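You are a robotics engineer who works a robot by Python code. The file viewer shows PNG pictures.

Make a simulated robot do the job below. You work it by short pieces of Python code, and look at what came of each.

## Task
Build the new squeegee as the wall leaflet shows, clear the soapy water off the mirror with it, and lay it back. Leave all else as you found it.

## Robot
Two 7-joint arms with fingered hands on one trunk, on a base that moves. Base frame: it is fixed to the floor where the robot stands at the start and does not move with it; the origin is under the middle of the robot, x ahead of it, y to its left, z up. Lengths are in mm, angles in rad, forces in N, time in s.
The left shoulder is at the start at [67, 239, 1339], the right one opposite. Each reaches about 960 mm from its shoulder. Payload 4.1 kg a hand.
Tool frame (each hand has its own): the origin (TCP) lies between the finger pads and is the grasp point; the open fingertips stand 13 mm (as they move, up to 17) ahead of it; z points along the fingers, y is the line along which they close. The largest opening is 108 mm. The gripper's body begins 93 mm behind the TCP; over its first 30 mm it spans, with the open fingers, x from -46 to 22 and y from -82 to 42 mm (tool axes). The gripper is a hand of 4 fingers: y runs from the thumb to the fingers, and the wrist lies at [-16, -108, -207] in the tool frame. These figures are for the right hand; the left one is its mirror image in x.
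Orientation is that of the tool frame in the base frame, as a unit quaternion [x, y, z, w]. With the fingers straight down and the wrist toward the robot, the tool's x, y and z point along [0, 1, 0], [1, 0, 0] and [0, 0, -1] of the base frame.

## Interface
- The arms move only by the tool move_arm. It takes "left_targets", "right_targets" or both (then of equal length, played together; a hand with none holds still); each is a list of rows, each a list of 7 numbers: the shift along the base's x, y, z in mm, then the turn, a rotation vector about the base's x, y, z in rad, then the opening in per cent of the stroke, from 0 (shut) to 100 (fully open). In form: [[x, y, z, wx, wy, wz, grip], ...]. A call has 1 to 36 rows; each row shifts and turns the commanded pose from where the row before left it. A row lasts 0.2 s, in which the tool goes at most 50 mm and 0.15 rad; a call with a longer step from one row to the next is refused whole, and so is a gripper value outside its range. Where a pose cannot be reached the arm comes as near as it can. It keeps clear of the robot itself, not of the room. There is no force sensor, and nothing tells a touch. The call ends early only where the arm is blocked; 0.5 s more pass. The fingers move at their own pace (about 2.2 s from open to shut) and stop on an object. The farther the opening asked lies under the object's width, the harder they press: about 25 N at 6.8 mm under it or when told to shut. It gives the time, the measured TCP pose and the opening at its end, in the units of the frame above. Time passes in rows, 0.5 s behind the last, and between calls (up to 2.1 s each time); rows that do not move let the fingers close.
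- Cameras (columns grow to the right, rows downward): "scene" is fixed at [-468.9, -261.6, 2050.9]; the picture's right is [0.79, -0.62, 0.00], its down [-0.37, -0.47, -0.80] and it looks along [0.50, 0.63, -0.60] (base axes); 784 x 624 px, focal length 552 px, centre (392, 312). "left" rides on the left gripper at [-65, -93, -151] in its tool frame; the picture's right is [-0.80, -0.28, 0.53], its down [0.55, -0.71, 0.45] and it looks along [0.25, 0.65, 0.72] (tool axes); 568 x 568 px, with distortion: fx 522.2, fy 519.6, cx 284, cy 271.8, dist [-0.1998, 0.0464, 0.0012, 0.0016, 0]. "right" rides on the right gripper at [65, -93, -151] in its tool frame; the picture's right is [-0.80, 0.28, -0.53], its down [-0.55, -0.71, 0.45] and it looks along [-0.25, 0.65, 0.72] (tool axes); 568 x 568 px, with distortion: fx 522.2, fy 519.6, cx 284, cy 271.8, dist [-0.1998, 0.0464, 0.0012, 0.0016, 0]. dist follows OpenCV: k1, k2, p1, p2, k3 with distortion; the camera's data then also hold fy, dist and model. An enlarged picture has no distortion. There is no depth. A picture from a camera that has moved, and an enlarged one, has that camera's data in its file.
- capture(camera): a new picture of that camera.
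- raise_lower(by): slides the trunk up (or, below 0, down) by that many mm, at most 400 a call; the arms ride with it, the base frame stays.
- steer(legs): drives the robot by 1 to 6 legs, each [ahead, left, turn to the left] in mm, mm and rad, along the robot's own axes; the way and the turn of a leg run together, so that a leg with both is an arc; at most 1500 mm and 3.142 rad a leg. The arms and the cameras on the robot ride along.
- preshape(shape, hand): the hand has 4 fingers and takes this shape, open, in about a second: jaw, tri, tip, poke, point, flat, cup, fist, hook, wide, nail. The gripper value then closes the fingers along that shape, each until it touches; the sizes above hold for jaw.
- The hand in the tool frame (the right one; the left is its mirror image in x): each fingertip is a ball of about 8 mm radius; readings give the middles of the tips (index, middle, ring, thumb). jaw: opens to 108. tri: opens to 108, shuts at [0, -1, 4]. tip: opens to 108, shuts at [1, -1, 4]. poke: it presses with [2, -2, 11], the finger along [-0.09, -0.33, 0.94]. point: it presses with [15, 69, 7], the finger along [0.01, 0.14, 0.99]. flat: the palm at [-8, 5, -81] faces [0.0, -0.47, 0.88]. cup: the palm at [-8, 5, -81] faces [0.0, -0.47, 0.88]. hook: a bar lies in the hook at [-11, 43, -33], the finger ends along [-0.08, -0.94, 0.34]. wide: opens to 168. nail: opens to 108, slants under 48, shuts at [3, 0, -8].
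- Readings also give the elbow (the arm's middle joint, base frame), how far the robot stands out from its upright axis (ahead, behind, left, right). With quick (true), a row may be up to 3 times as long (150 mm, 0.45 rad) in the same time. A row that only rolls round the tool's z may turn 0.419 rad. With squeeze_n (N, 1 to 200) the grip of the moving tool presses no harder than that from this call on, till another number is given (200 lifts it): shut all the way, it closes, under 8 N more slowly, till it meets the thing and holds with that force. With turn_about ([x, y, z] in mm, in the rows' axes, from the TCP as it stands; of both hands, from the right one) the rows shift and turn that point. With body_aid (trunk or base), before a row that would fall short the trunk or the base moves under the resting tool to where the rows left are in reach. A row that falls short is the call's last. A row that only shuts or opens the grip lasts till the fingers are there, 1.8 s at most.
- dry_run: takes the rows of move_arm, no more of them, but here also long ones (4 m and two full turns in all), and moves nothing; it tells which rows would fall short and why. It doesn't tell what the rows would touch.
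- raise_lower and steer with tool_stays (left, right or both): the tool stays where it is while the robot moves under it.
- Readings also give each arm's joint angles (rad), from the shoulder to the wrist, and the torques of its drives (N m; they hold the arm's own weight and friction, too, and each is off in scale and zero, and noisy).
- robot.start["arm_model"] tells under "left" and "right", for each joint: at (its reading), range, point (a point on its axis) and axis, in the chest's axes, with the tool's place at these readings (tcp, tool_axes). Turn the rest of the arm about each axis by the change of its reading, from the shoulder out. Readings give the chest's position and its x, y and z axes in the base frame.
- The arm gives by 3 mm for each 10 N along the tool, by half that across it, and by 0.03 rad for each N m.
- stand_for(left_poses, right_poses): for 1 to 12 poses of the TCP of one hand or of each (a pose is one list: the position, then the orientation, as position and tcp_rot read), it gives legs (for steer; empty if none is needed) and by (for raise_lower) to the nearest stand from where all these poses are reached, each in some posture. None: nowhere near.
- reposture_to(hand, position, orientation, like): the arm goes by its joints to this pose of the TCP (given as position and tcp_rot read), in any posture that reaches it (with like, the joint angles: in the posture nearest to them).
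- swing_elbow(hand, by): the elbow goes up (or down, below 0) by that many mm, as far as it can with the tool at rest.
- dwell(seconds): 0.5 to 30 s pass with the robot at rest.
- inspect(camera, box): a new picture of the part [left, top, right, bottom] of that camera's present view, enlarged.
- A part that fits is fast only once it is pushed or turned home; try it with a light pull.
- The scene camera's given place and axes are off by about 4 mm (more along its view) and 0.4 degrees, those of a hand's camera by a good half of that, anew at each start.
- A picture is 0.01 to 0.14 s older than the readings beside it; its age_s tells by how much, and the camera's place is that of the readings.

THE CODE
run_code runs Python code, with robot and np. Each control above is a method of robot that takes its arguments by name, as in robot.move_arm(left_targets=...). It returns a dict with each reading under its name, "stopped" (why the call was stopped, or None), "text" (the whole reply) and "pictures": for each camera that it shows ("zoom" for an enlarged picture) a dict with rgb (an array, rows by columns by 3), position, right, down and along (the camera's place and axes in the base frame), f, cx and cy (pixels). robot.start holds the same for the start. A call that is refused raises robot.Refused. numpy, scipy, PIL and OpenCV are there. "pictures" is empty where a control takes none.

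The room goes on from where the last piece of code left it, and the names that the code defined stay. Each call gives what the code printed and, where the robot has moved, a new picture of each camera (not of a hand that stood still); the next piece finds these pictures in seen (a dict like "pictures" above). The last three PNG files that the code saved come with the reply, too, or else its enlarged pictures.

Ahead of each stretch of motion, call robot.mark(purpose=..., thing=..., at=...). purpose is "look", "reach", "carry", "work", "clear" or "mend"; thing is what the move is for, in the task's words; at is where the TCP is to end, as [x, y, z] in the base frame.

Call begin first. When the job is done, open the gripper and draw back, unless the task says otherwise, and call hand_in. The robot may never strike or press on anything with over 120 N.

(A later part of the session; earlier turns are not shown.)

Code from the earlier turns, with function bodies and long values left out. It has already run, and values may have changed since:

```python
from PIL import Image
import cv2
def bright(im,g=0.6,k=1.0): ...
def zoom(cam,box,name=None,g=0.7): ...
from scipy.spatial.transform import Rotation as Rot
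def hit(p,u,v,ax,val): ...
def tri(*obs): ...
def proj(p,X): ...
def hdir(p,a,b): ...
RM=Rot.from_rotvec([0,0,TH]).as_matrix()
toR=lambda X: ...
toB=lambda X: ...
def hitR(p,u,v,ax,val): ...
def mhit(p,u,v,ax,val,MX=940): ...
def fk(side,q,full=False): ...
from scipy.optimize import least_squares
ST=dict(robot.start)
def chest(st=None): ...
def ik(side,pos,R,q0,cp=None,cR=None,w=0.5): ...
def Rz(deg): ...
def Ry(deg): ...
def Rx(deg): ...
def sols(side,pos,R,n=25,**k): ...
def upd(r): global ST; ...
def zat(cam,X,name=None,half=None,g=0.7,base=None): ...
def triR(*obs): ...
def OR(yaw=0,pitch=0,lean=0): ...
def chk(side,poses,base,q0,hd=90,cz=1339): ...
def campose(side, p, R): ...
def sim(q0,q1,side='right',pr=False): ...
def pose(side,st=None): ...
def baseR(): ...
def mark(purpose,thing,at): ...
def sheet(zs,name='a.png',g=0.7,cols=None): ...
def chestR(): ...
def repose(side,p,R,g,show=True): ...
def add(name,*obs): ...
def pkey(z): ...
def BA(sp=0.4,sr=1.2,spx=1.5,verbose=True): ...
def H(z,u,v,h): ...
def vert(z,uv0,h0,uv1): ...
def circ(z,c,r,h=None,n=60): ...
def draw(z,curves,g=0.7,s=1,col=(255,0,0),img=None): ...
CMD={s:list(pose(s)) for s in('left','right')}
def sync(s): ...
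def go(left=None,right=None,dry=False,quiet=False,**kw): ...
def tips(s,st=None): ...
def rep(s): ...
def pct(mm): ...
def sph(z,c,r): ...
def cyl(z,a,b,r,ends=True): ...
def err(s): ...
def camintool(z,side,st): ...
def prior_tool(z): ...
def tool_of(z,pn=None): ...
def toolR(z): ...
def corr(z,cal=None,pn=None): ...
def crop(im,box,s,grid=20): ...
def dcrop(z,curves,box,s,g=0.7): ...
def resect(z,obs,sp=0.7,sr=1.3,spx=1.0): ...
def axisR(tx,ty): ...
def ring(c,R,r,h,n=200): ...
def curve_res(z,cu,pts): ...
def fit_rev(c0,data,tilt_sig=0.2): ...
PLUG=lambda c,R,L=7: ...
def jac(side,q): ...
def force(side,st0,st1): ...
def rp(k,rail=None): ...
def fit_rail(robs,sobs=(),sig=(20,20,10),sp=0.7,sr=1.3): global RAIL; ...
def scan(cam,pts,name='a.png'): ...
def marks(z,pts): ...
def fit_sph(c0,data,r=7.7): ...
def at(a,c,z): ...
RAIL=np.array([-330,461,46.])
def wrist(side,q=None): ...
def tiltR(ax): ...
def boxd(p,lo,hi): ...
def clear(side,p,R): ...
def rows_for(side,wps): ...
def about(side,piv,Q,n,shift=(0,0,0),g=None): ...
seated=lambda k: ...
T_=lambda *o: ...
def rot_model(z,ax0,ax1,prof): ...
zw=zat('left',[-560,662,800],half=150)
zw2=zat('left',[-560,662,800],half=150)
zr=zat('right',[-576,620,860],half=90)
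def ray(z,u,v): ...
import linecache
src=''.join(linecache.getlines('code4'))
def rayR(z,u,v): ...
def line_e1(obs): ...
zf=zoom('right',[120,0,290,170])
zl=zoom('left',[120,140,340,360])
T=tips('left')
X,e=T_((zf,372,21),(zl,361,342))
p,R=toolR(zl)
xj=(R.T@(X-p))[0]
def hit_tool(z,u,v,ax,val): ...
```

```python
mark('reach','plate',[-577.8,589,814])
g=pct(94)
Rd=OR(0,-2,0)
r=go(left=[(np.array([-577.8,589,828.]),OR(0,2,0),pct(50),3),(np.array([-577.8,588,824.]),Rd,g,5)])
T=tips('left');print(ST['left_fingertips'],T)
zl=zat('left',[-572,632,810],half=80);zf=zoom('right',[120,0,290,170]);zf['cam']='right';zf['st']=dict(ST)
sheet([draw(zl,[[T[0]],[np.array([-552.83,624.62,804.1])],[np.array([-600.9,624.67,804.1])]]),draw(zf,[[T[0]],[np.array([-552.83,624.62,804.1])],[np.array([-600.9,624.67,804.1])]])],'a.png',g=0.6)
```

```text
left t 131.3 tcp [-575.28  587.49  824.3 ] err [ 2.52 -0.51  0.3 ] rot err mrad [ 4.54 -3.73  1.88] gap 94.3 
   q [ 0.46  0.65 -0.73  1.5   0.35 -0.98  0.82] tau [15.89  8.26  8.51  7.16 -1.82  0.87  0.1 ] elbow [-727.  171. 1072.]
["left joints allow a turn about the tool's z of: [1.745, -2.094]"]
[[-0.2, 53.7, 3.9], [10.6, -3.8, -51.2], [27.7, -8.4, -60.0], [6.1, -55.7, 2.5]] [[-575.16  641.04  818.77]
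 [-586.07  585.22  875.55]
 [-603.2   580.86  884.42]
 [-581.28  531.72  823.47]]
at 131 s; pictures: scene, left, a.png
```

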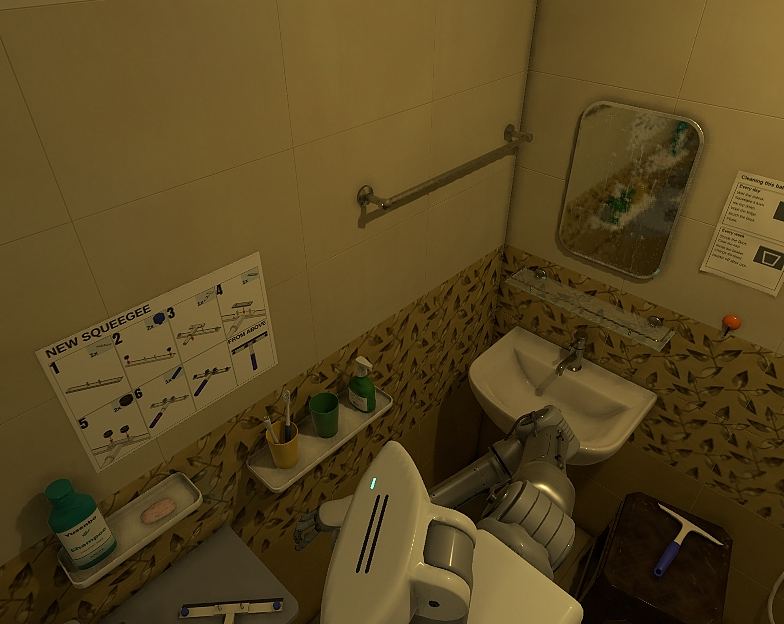

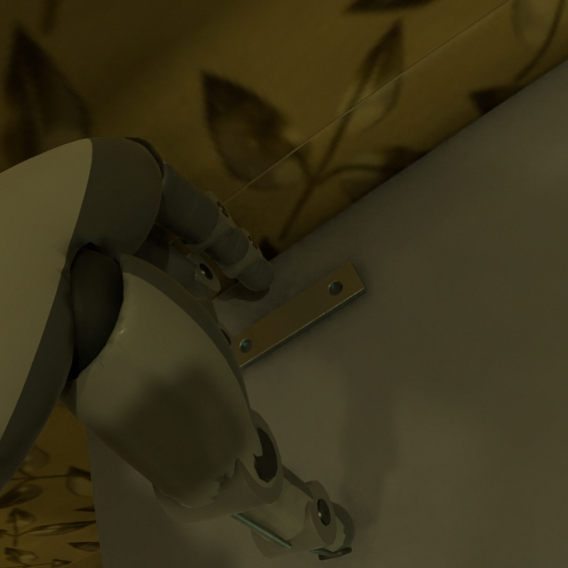

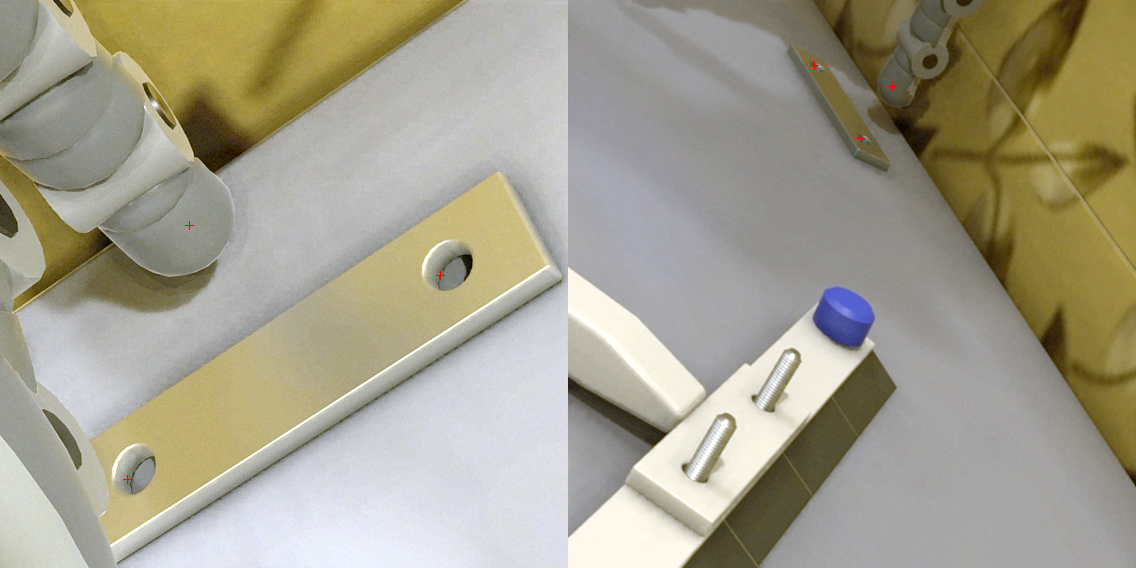

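```python
A1=np.array([-552.83,624.62,804.1]);A2=np.array([-600.9,624.67,804.1])
resect(zl,[(zl,A1,447,265),(zl,A2,133,468)],sp=1.0)
p,R=toolR(zl);tp=[p+R@np.array(t) for t in ST['left_fingertips']];print(p,tp[0],tp[3])
for x in (-8.8,): print(hit_tool(zl,160,103,0,x),hit_tool(zl,82,-5,0,x))
print(T_((zl,160,103),(zf,930-568,61)),T_((zl,82,-5),(zf,962-568,0)))
```

```text
resect [-1.14 -0.95  0.01 -0.01 -0.15  0.37] res px [-0.3 -0.4  0.2  0.5] tool [-577.8   586.64  824.84]
[-577.8   586.64  824.84] [-577.71  640.2   819.32] [-583.76  530.87  823.99]
[-8.8  60.21 -8.96] [ -8.8   70.84 -20.46]
(array([-567.69,  644.  ,  835.7 ]), array([0.45, 0.45])) (array([-561.51,  637.75,  861.59]), array([0.79, 0.79]))
at 131 s; pictures: none, as the robot has not moved
```

```python
CMD['left'][0]=p.copy()
q=p+[0.5,2.5,0]
mark('work','plate',q+[0,-26,-10.5])
r=go(left=[(q+[0,0,-4],Rd,g,1),(q+[0,0,-10.3],Rd,g,2),(q+[0,-26,-10.5],Rd,pct(62),7)])
T=tips('left');print(ST['left_fingertips'],T)
zl=zat('left',[-572,592,806],half=90);zf=zoom('right',[80,0,250,170]);zf['cam']='right';zf['st']=dict(ST)
sheet([draw(zl,[[T[0]]]),draw(zf,[[T[0]]])],'a.png',g=0.6)
```

```text
clearance left (np.float64(24.380882238642926), 'knuckle', 'wall')
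left t 133.7 tcp [-577.19  563.2   813.1 ] err [ 0.1   0.06 -1.24] rot err mrad [ 6.68 -1.88  1.85] gap 61.4 
   q [ 0.4   0.66 -0.73  1.55  0.31 -0.99  0.84] tau [14.52  8.56  7.97  6.84 -1.9   0.69  0.24] elbow [-736.  152. 1062.]
["left joints allow a turn about the tool's z of: [1.92, -2.269]"]
[[-0.1, 37.9, -0.9], [10.6, -3.8, -51.2], [27.7, -8.4, -60.0], [3.1, -37.1, -2.2]] [[-577.16  601.11  812.93]
 [-587.89  560.83  864.37]
 [-604.99  556.45  873.26]
 [-580.23  526.17  816.34]]
at 134 s; pictures: scene, left, a.png
```

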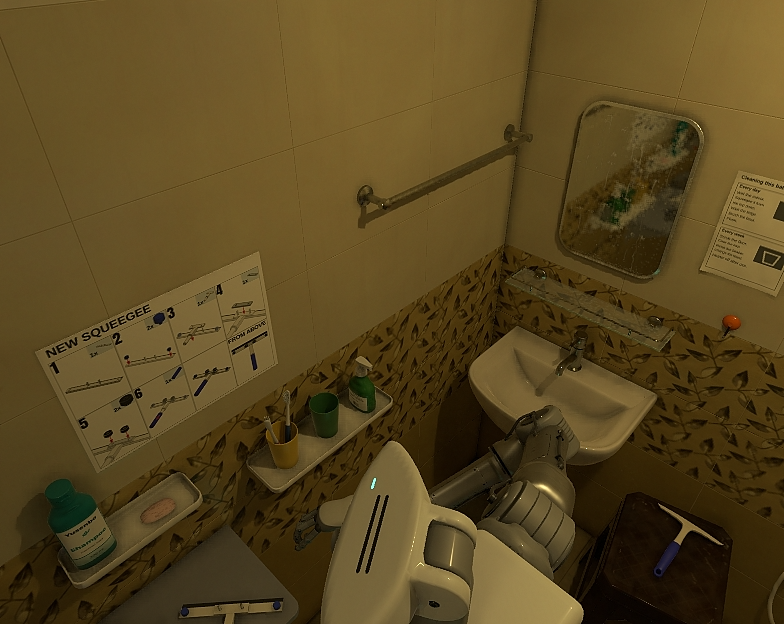

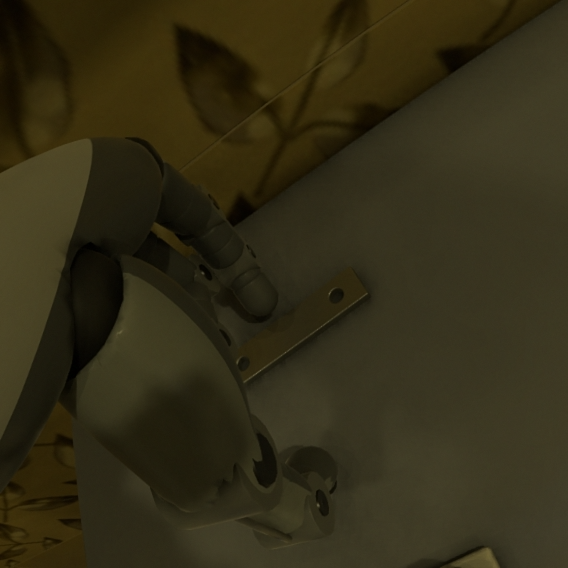

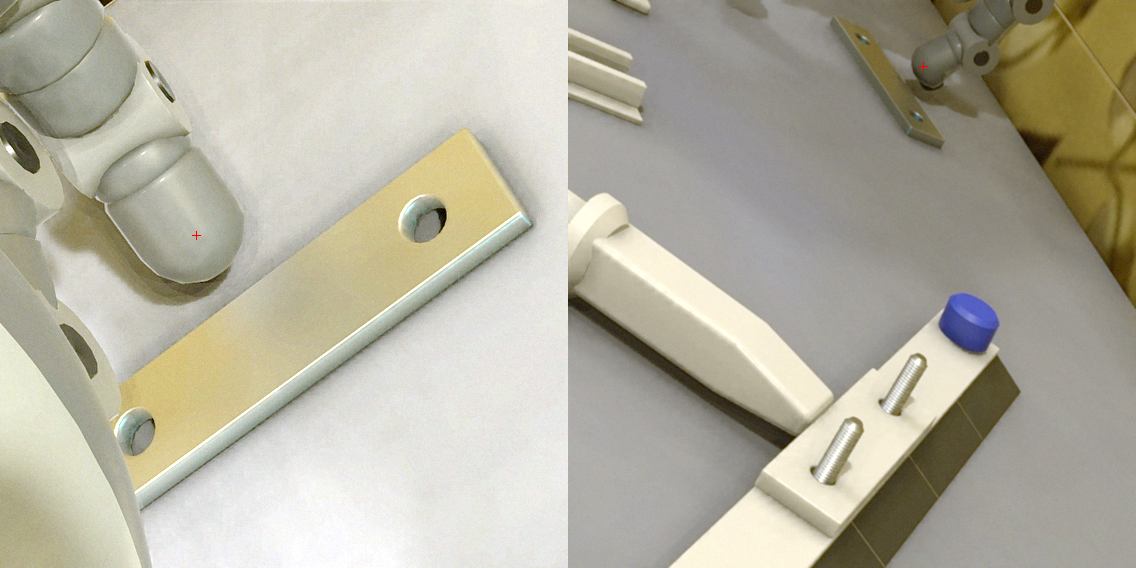

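```python
A1=H(zl,422,218,804.1);A2=H(zl,134,431,804.1);print(A1,A2,np.linalg.norm(A1-A2))
print(T_((zl,422,218),(zf,916-568,116)),T_((zl,134,431),(zf,863-568,38)))
p,R=toolR(zl);print(p,CMD['left'][0])
ya=np.degrees(np.arctan2(*(A1-A2)[[1,0]]));print(ya)
```

```text
[-550.88  590.03  804.1 ] [-598.68  586.49  804.1 ] 47.935075864040364
(array([-550.68,  590.53,  804.37]), array([0.6, 0.6])) (array([-598.11,  586.6 ,  804.99]), array([0.64, 0.64]))
[-577.25  562.97  814.05] [-577.3   563.14  814.34]
4.237883809090731
at 134 s; pictures: none, as the robot has not moved
```

```python
PLC=(A1+A2)/2;Rp=OR(4.2,0,0)
mid=np.array([-1.5,-2.3,0])
pp=PLC-Rp@mid;pp[2]=804.0;print(pp)
mark('reach','plate',pp)
g=pct(26)
r=go(left=[(np.array([-576,578,816.]),OR(2,-1,0),pct(48),2),(pp+[0,0,10],Rp,g,3),(pp+[0,0,8],Rp,g,1),(pp,Rp,g,2)])
T=tips('left');print(ST['left_fingertips'],T)
zl=zat('left',PLC,half=90);zf=zat('right',PLC+[0,0,5])
sheet([draw(zl,[[T[0]],[T[3]],[A1],[A2]]),draw(zf,[[T[0]],[T[3]],[A1],[A2]])],'a.png',g=0.6)
```

```text
[-576.45  590.45  804.  ]
left t 135.7 tcp [-576.79  590.24  803.3 ] err [-0.35 -0.21 -0.7 ] rot err mrad [-0.15 -4.    2.75] gap 26.0 
   q [ 0.44  0.59 -0.71  1.43  0.25 -0.95  0.89] tau [14.9   7.78  8.04  6.78 -2.05  0.82  0.22] elbow [-712.  165. 1056.]
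["left joints allow a turn about the tool's z of: [1.745, -1.92]"]
[[-1.7, 20.5, -8.2], [7.8, -3.8, -51.3], [27.7, -8.4, -60.0], [-0.5, -20.7, -9.2]] [[-576.69  610.81  811.5 ]
 [-584.49  585.86  854.57]
 [-604.01  579.77  863.19]
 [-574.76  569.64  812.51]]
at 136 s; pictures: scene, left, a.png
```

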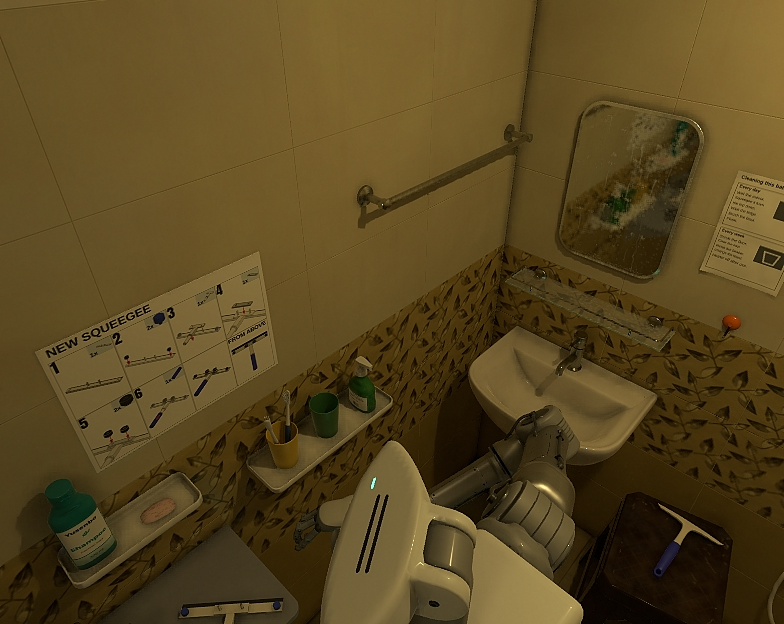

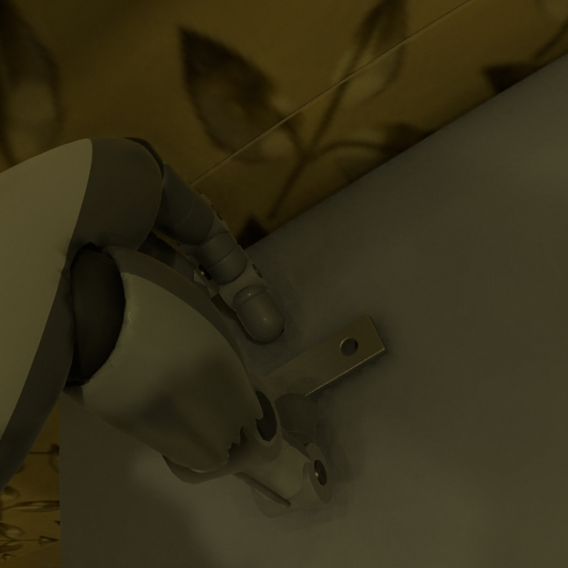

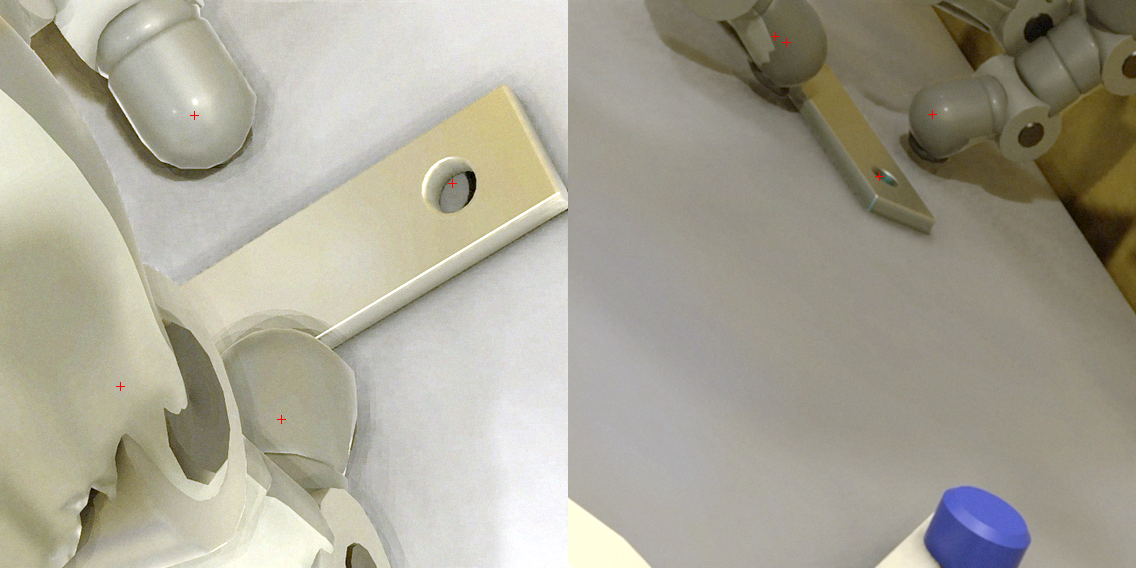

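```python
st0=dict(ST)
pp=CMD['left'][0]+[0.6,-1.8,-3.0]
r=go(left=[(pp,Rp,g,2)])
print(force('left',st0,ST))
T=tips('left');print(ST['left_fingertips'],T)
zf=zat('right',PLC+[0,0,5])
sheet([cv2.resize(bright(zf['rgb'],0.5)[:284,100:500],None,fx=3,fy=3,interpolation=cv2.INTER_CUBIC)],'a.png')
```

```text
left t 136.3 tcp [-575.16  588.28  799.8 ] err [ 0.68 -0.37 -1.2 ] rot err mrad [-0.15 -4.    2.75] gap 26.0 
   q [ 0.43  0.58 -0.71  1.42  0.24 -0.95  0.89] tau [14.62  7.28  7.74  6.69 -1.68  0.86  0.2 ] elbow [-714.  165. 1052.]
["left joints allow a turn about the tool's z of: [1.745, -1.92]"]
[-0.82  0.24  1.24]
[[-1.5, 21.1, -8.1], [7.8, -3.8, -51.3], [27.7, -8.4, -60.0], [-0.5, -20.7, -9.2]] [[-575.3   609.43  807.9 ]
 [-582.86  583.9   851.07]
 [-602.39  577.8   859.69]
 [-573.13  567.68  809.01]]
at 136 s; pictures: scene, a.png
```

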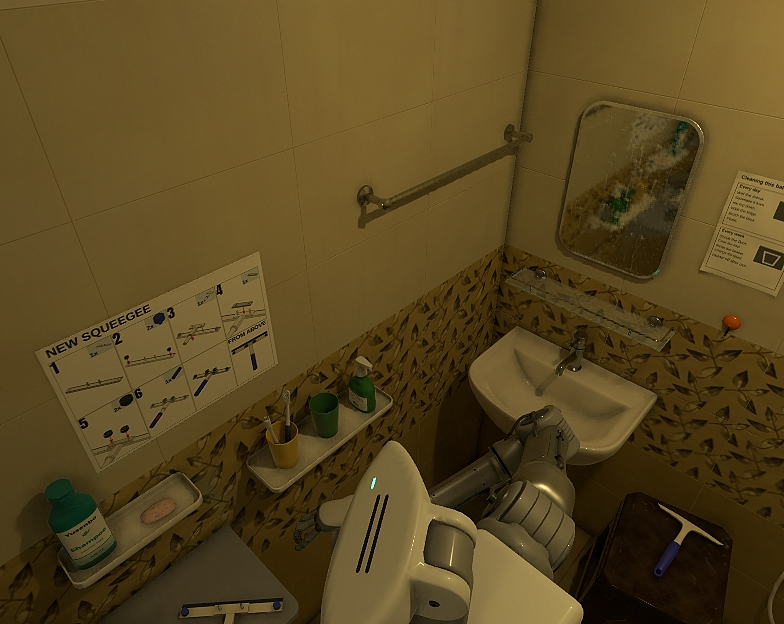

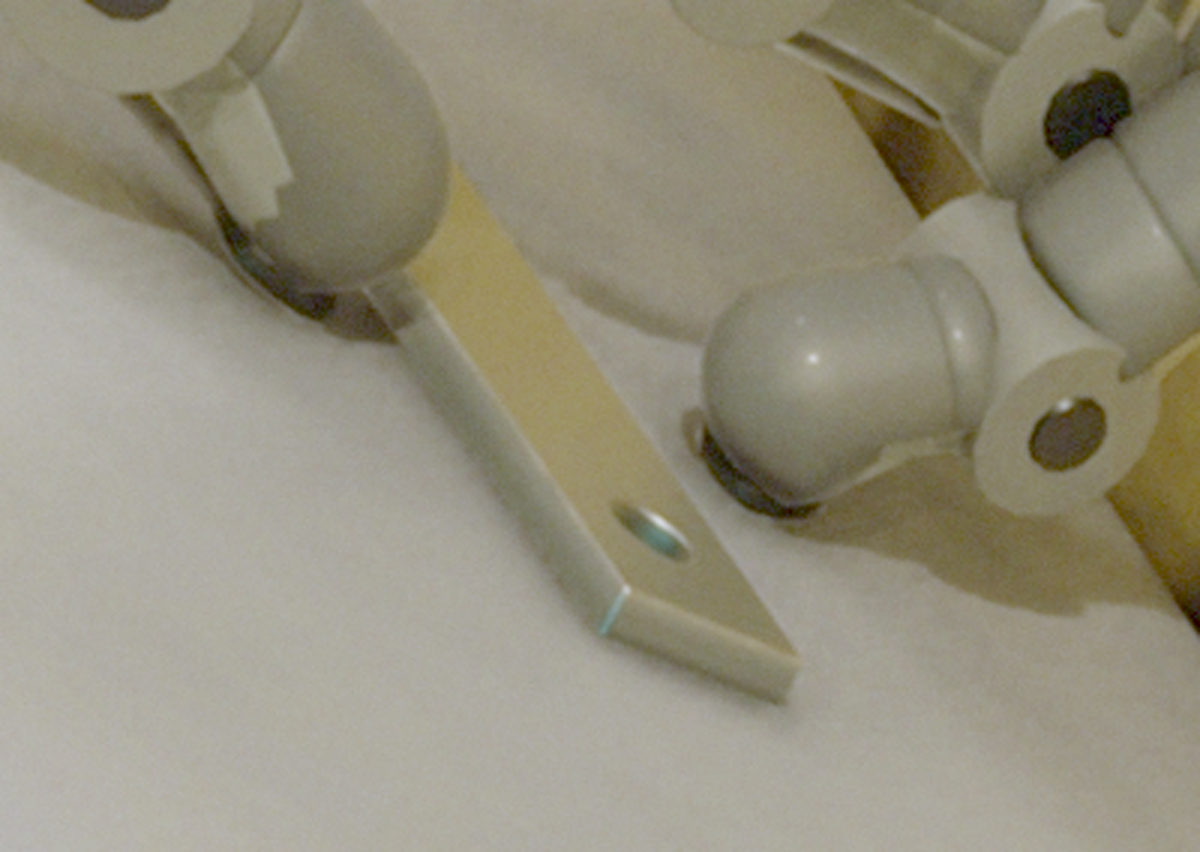

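```python
pp=CMD['left'][0]
r=go(left=[(pp+[0,0,-0.4],Rp,g,1),(pp+[0,0,-0.4],Rp,0,1),(pp+[0,0,-0.4],Rp,0,3)],squeeze_n=5)
print(ST['left_fingertips'])
zl=zat('left',PLC,half=90);zf=zat('right',PLC+[0,0,5])
sheet([zl,cv2.resize(bright(zf['rgb'],0.5)[:284,100:500],None,fx=2,fy=2,interpolation=cv2.INTER_CUBIC)],'a.png',g=0.6)
```

```text
left t 138.4 tcp [-574.85  588.33  799.8 ] err [ 0.99 -0.31 -0.8 ] rot err mrad [ 1.85 -4.07  2.75] gap 10.4 
   q [ 0.43  0.58 -0.71  1.42  0.24 -0.95  0.89] tau [13.83  7.11  6.77  6.26 -1.32  0.41  0.04] elbow [-712.  164. 1054.]
["left joints allow a turn about the tool's z of: [1.745, -1.92]"]
[[-3.3, 13.0, -8.3], [8.4, -4.3, -60.7], [26.6, -5.6, -67.4], [-1.1, -13.2, -8.4]]
at 138 s; pictures: scene, left, a.png
```

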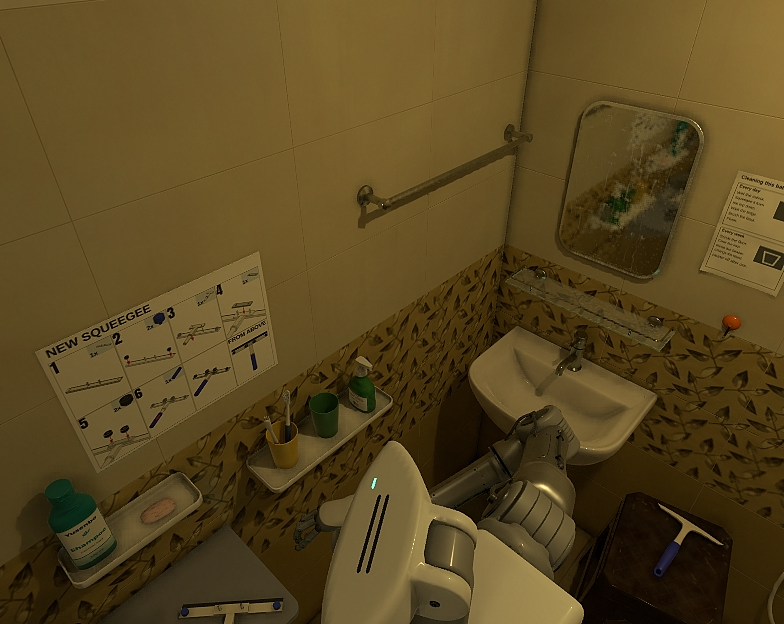

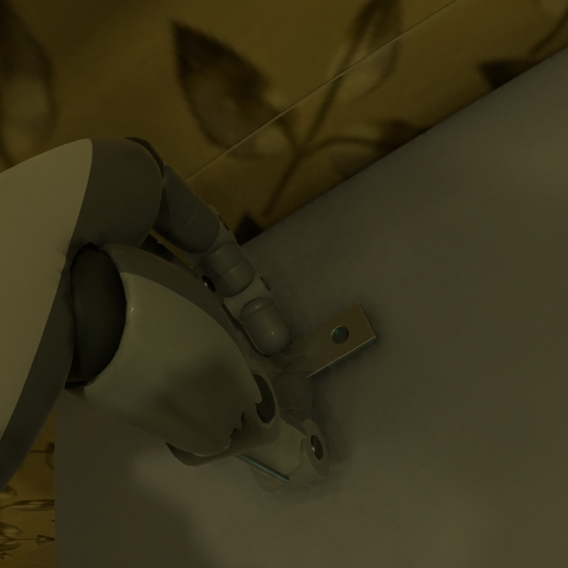

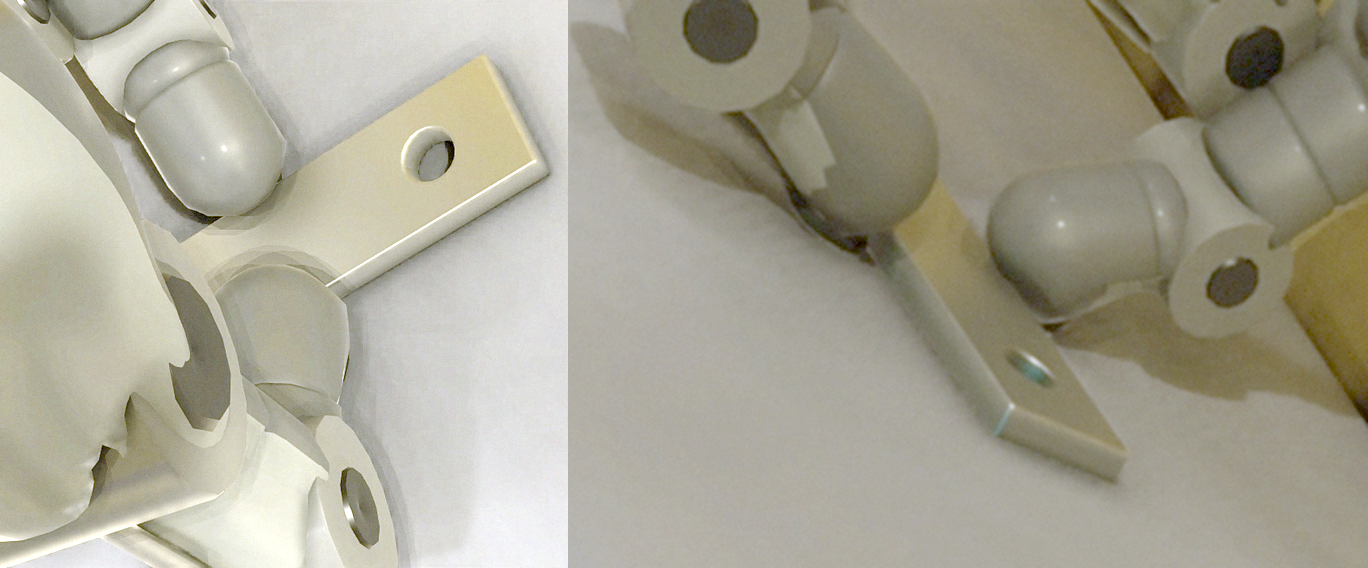

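```python
pp=CMD['left'][0]
mark('carry','plate',rp([0,0,12]))
r=go(left=[(pp+[0,0,4],Rp,0,1),(pp+[0,0,20],Rp,0,2)])
print(ST['left_fingertips'])
zl0=zl
zl=zat('left',PLC+[0,0,20],half=90);zf=zat('right',PLC+[0,0,22])
sheet([zl,zf],'a.png',g=0.6)
```

```text
left t 139.3 tcp [-575.25  587.68  819.6 ] err [ 0.59 -0.96 -1.  ] rot err mrad [ 3.85 -4.15 -1.23] gap 10.1 
   q [ 0.44  0.61 -0.72  1.48  0.26 -0.99  0.9 ] tau [16.1   8.13  7.92  5.99 -1.91  0.65  0.13] elbow [-719.  168. 1062.]
["left joints allow a turn about the tool's z of: [1.745, -2.094]"]
[[-3.3, 13.0, -8.3], [8.9, -3.1, -60.2], [27.6, -5.9, -68.5], [-1.1, -13.2, -8.4]]
at 139 s; pictures: scene, left, a.png
```

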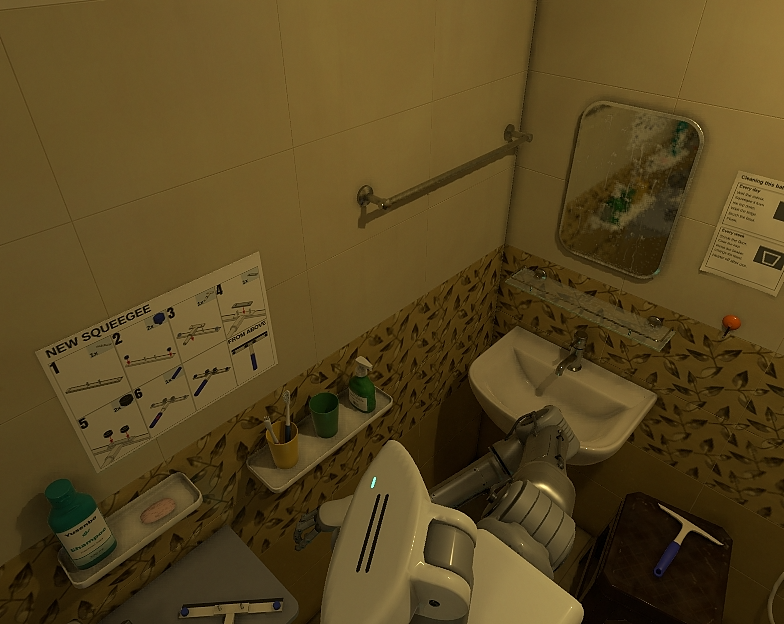

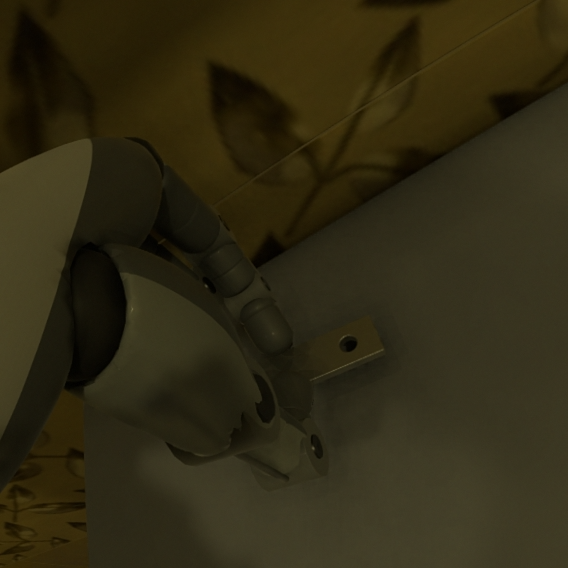

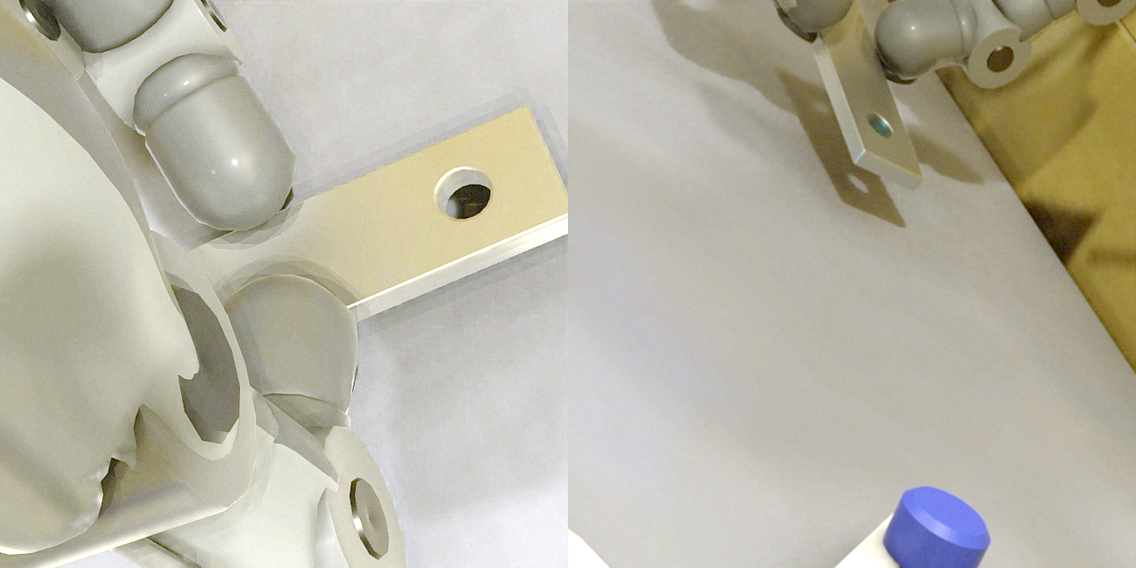

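```python
PK={'h1':[24,0,0],'h2':[-24,0,0],'c1f':[35,7.6,0],'c1n':[35,-7.6,0],'c2f':[-35,7.6,0],'c2n':[-35,-7.6,0]}
def fit_plate(c0,R0,pts,lines=(),sig=(5,5,5,20,20,20)):
    def f(x):
        c=c0+x[:3];R=R0@Rot.from_rotvec(np.radians(x[3:])).as_matrix();res=[]
        for z,k,u,v in pts: res+=list(proj(corr(z),toB(c+R@np.array(PK[k] if isinstance(k,str) else k)))-[u,v])
        for z,ka,kb,u,v in lines:
            a,b=[proj(corr(z),toB(c+R@np.array(PK[k]))) for k in (ka,kb)];d=(b-a)/np.linalg.norm(b-a);res.append(d[0]*(v-a[1])-d[1]*(u-a[0]))
        return np.r_[res,x/np.array(sig)]
    s=least_squares(f,np.zeros(6),loss='soft_l1');print('res',s.fun[:-6].round(1))
    return c0+s.x[:3],R0@Rot.from_rotvec(np.radians(s.x[3:])).as_matrix()
c,Rpl=fit_plate(PLC+[0,0,20],Rz(4),[(zl,'h1',463,193),(zl,'c1f',528,106),(zf,'h1',312,124),(zf,'c1n',295,150),(zf,'c1f',353,177)],
  [(zl,'c1n','c2n',352,306),(zl,'c1n','c2n',567,217),(zl,'c1f','c2f',305,198),(zl,'c1f','c1n',567,190),(zf,'c1n','c2n',255,38),(zf,'c1f','c2f',329,100)])
p,R=toolR(zl);print(c,Rot.from_matrix(Rpl).as_euler('ZYX',degrees=True),R.T@(c-p))
sheet([draw(z,[[c+Rpl@np.array(PK[k]) for k in ['c1f','c1n','c2n','c2f','c1f']]]) for z in (zl,zf)],'a.png')
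```

```text
res [ 0.5  0.2 -0.4 -0.6 -6.5 -3.8 -5.5  0.6 -4.2 -0.9 -2.5 -1.6 -0.4  1.   1.4  4.7]
[-574.49  590.16  823.8 ] [ 2.95 15.68  0.6 ] [-1.62  1.99 -4.03]
at 139 s; pictures: a.png
```

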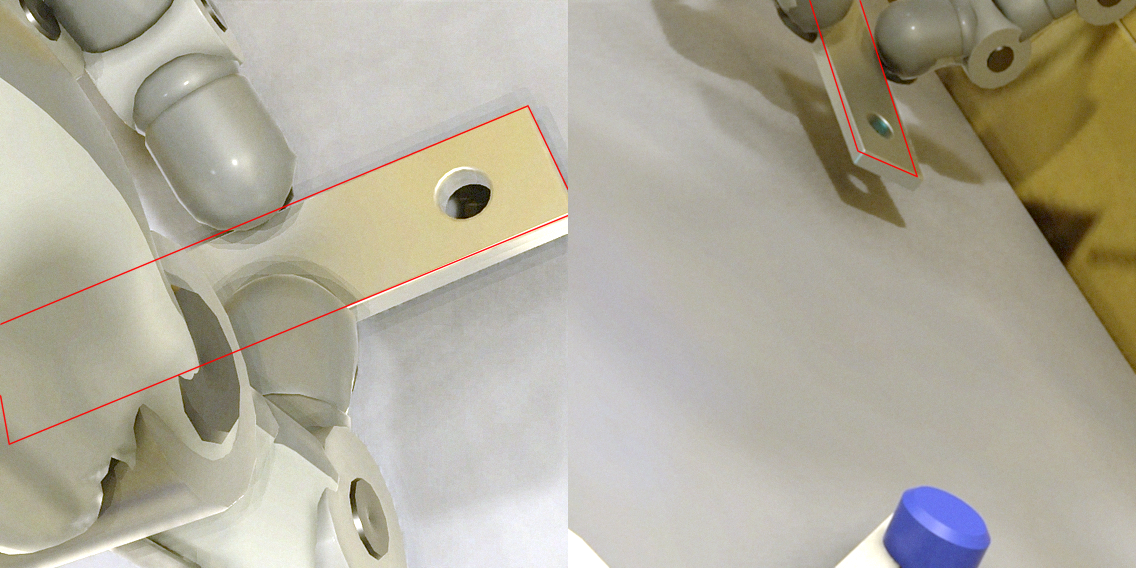

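```python
zl1=zat('left',PLC+[0,0,20],half=90)
print(np.abs(zl1['rgb'].astype(int)-zl['rgb']).mean())
sheet([draw(z,[[c+Rpl@np.array(PK[k]) for k in ['c1f','c1n','c2n','c2f','c1f']]]) for z in (zl,zl1)],'a.png')
cT=R.T@(c-p);RT=R.T@Rpl
Rgoal=Rz(RAIL[2]-90);Rh=Rgoal@RT.T;ph=rp([0,0,21.1+4+8])-Rh@cT
print(ph,Rh.round(3),OR(-43,0,-15).round(3))
w=[(CMD['left'][0]+[10,-5,25],Rp,0,2),(ph+[-20,15,14],Rh,0,9),(ph,Rh,0,3)]
go(left=w+[(ph-[0,0,24],Rh,0,2)],dry=True)
```

```text
1.2954450588507571
[-326.83  468.22  836.46] [[-0.72  0.67  0.2 ]
 [ 0.64  0.75 -0.19]
 [-0.27 -0.01 -0.96]] [[-0.71  0.68  0.19]
 [ 0.66  0.73 -0.18]
 [-0.26  0.   -0.97]]
clearance left (np.float64(23.332091558429894), 'palm', 'shelfA')
16 rows; every row is in reach
left fingertips at the last pose, as now bent (base frame): [[-385.0, 426.0, 819.0], [-415.0, 427.0, 867.0], [-433.0, 435.0, 870.0], [-401.0, 405.0, 820.0]]
at 139 s; pictures: scene, a.png
```

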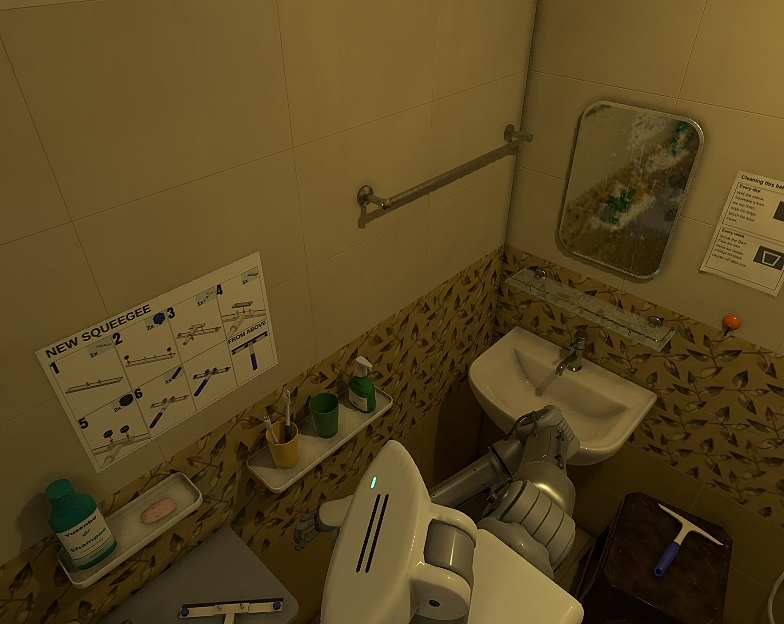

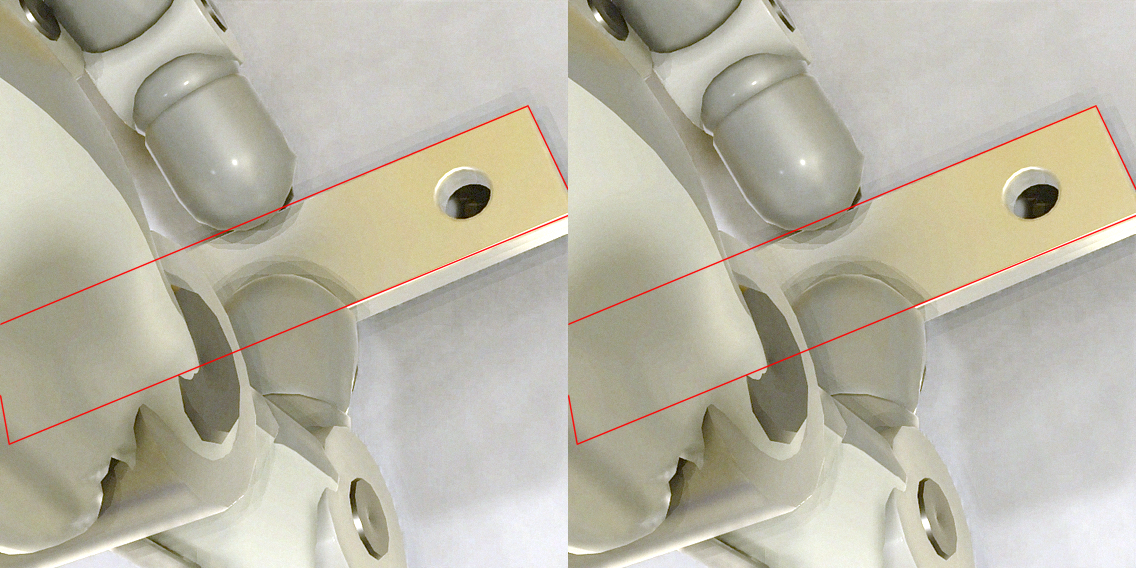

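```python
r=go(left=w)
print(ST['left_fingertips'])
zl=zat('left',rp('stud2')+[0,0,8],half=60);zl2=zat('left',rp([22,-66,-7]),half=70);zr=zat('right',rp([0,0,22]));zr3=zat('right',rp([10,-85,0]))
sheet([zl,zr],'a.png');sheet([marks(zl2,['seam4','lipN','seam3']),marks(zr3,['rNB','lipN','seam4'])],'b.png')
```

```text
clearance left (np.float64(23.332091558429894), 'palm', 'shelfA')
left t 142.6 tcp [-326.61  465.99  835.9 ] err [ 0.22 -2.22 -0.56] rot err mrad [ 1.87 -2.05  2.45] gap 0.1 
   q [ 0.53  0.56 -0.95  1.73  0.78 -0.87  0.4 ] tau [14.83  4.68  8.96  6.95 -1.43  1.41  0.16] elbow [-693.  192. 1061.]
["left joints allow a turn about the tool's z of: [3.142, -1.92]"]
[[-4.4, 7.1, -6.6], [8.9, -3.3, -61.7], [27.8, -6.0, -67.5], [-2.8, -4.7, -8.3]]
at 143 s; pictures: scene, left, a.png, b.png
```

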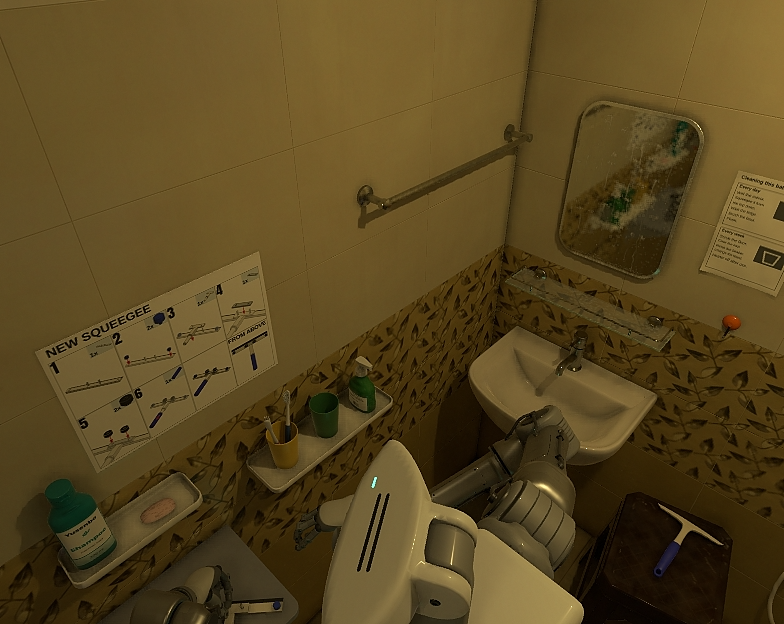

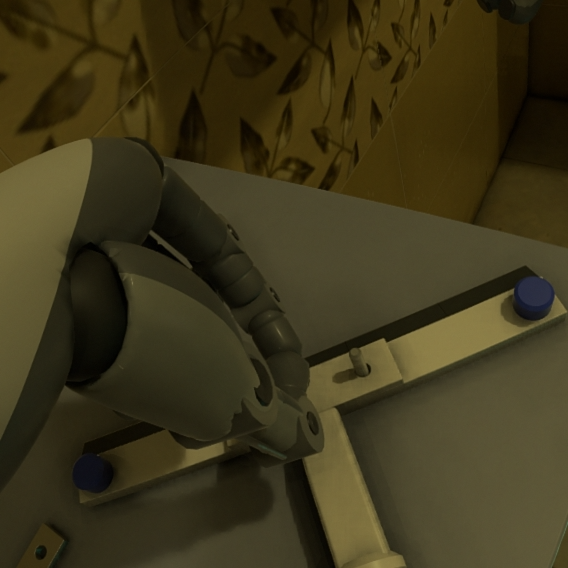

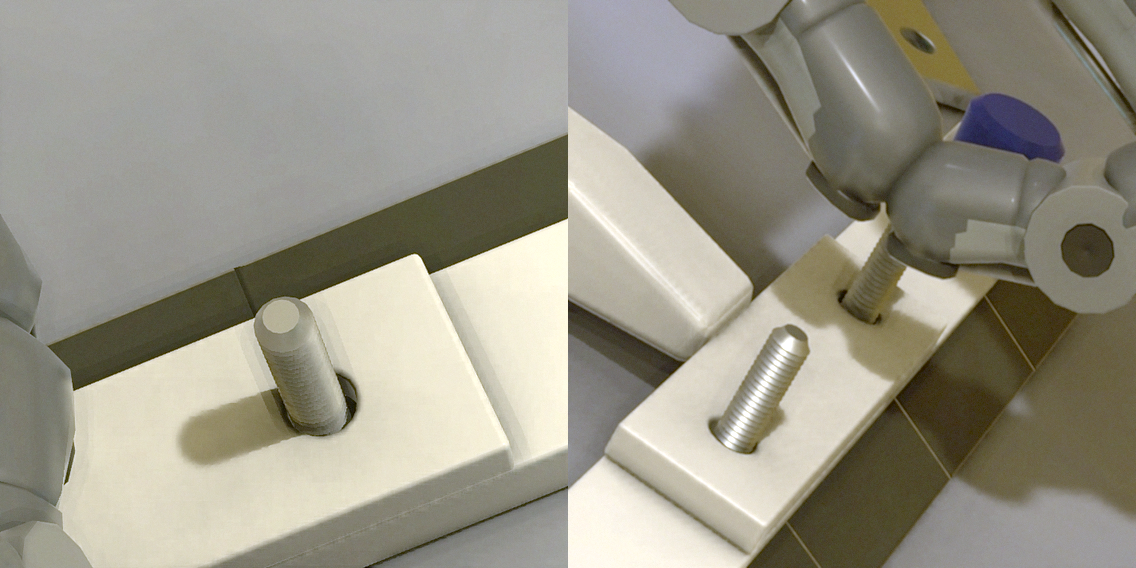

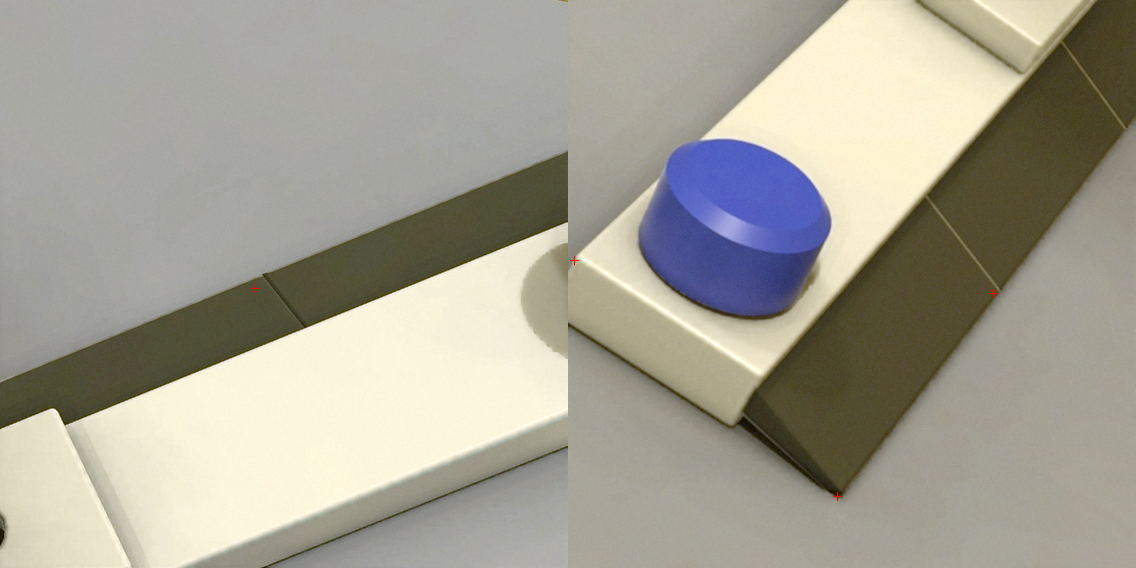

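```python
za=zoom('left',[0,440,128,568]);za['cam']='left';za['st']=dict(ST)
zb=zoom('right',[60,0,260,200]);zb['cam']='right';zb['st']=dict(ST)
print(H(zr,918-568,40,804.0),H(zr,905-568,80,804.0))
sheet([za,zb],'a.png',g=0.6)
Image.fromarray(bright(robot.capture(camera='right')['pictures']['right']['rgb'],0.6)).resize((1136,1136),Image.LANCZOS).save('b.png')
```

```text
[-442.9   545.34  804.  ] [-427.86  536.19  804.  ]
at 143 s; pictures: a.png, b.png
```

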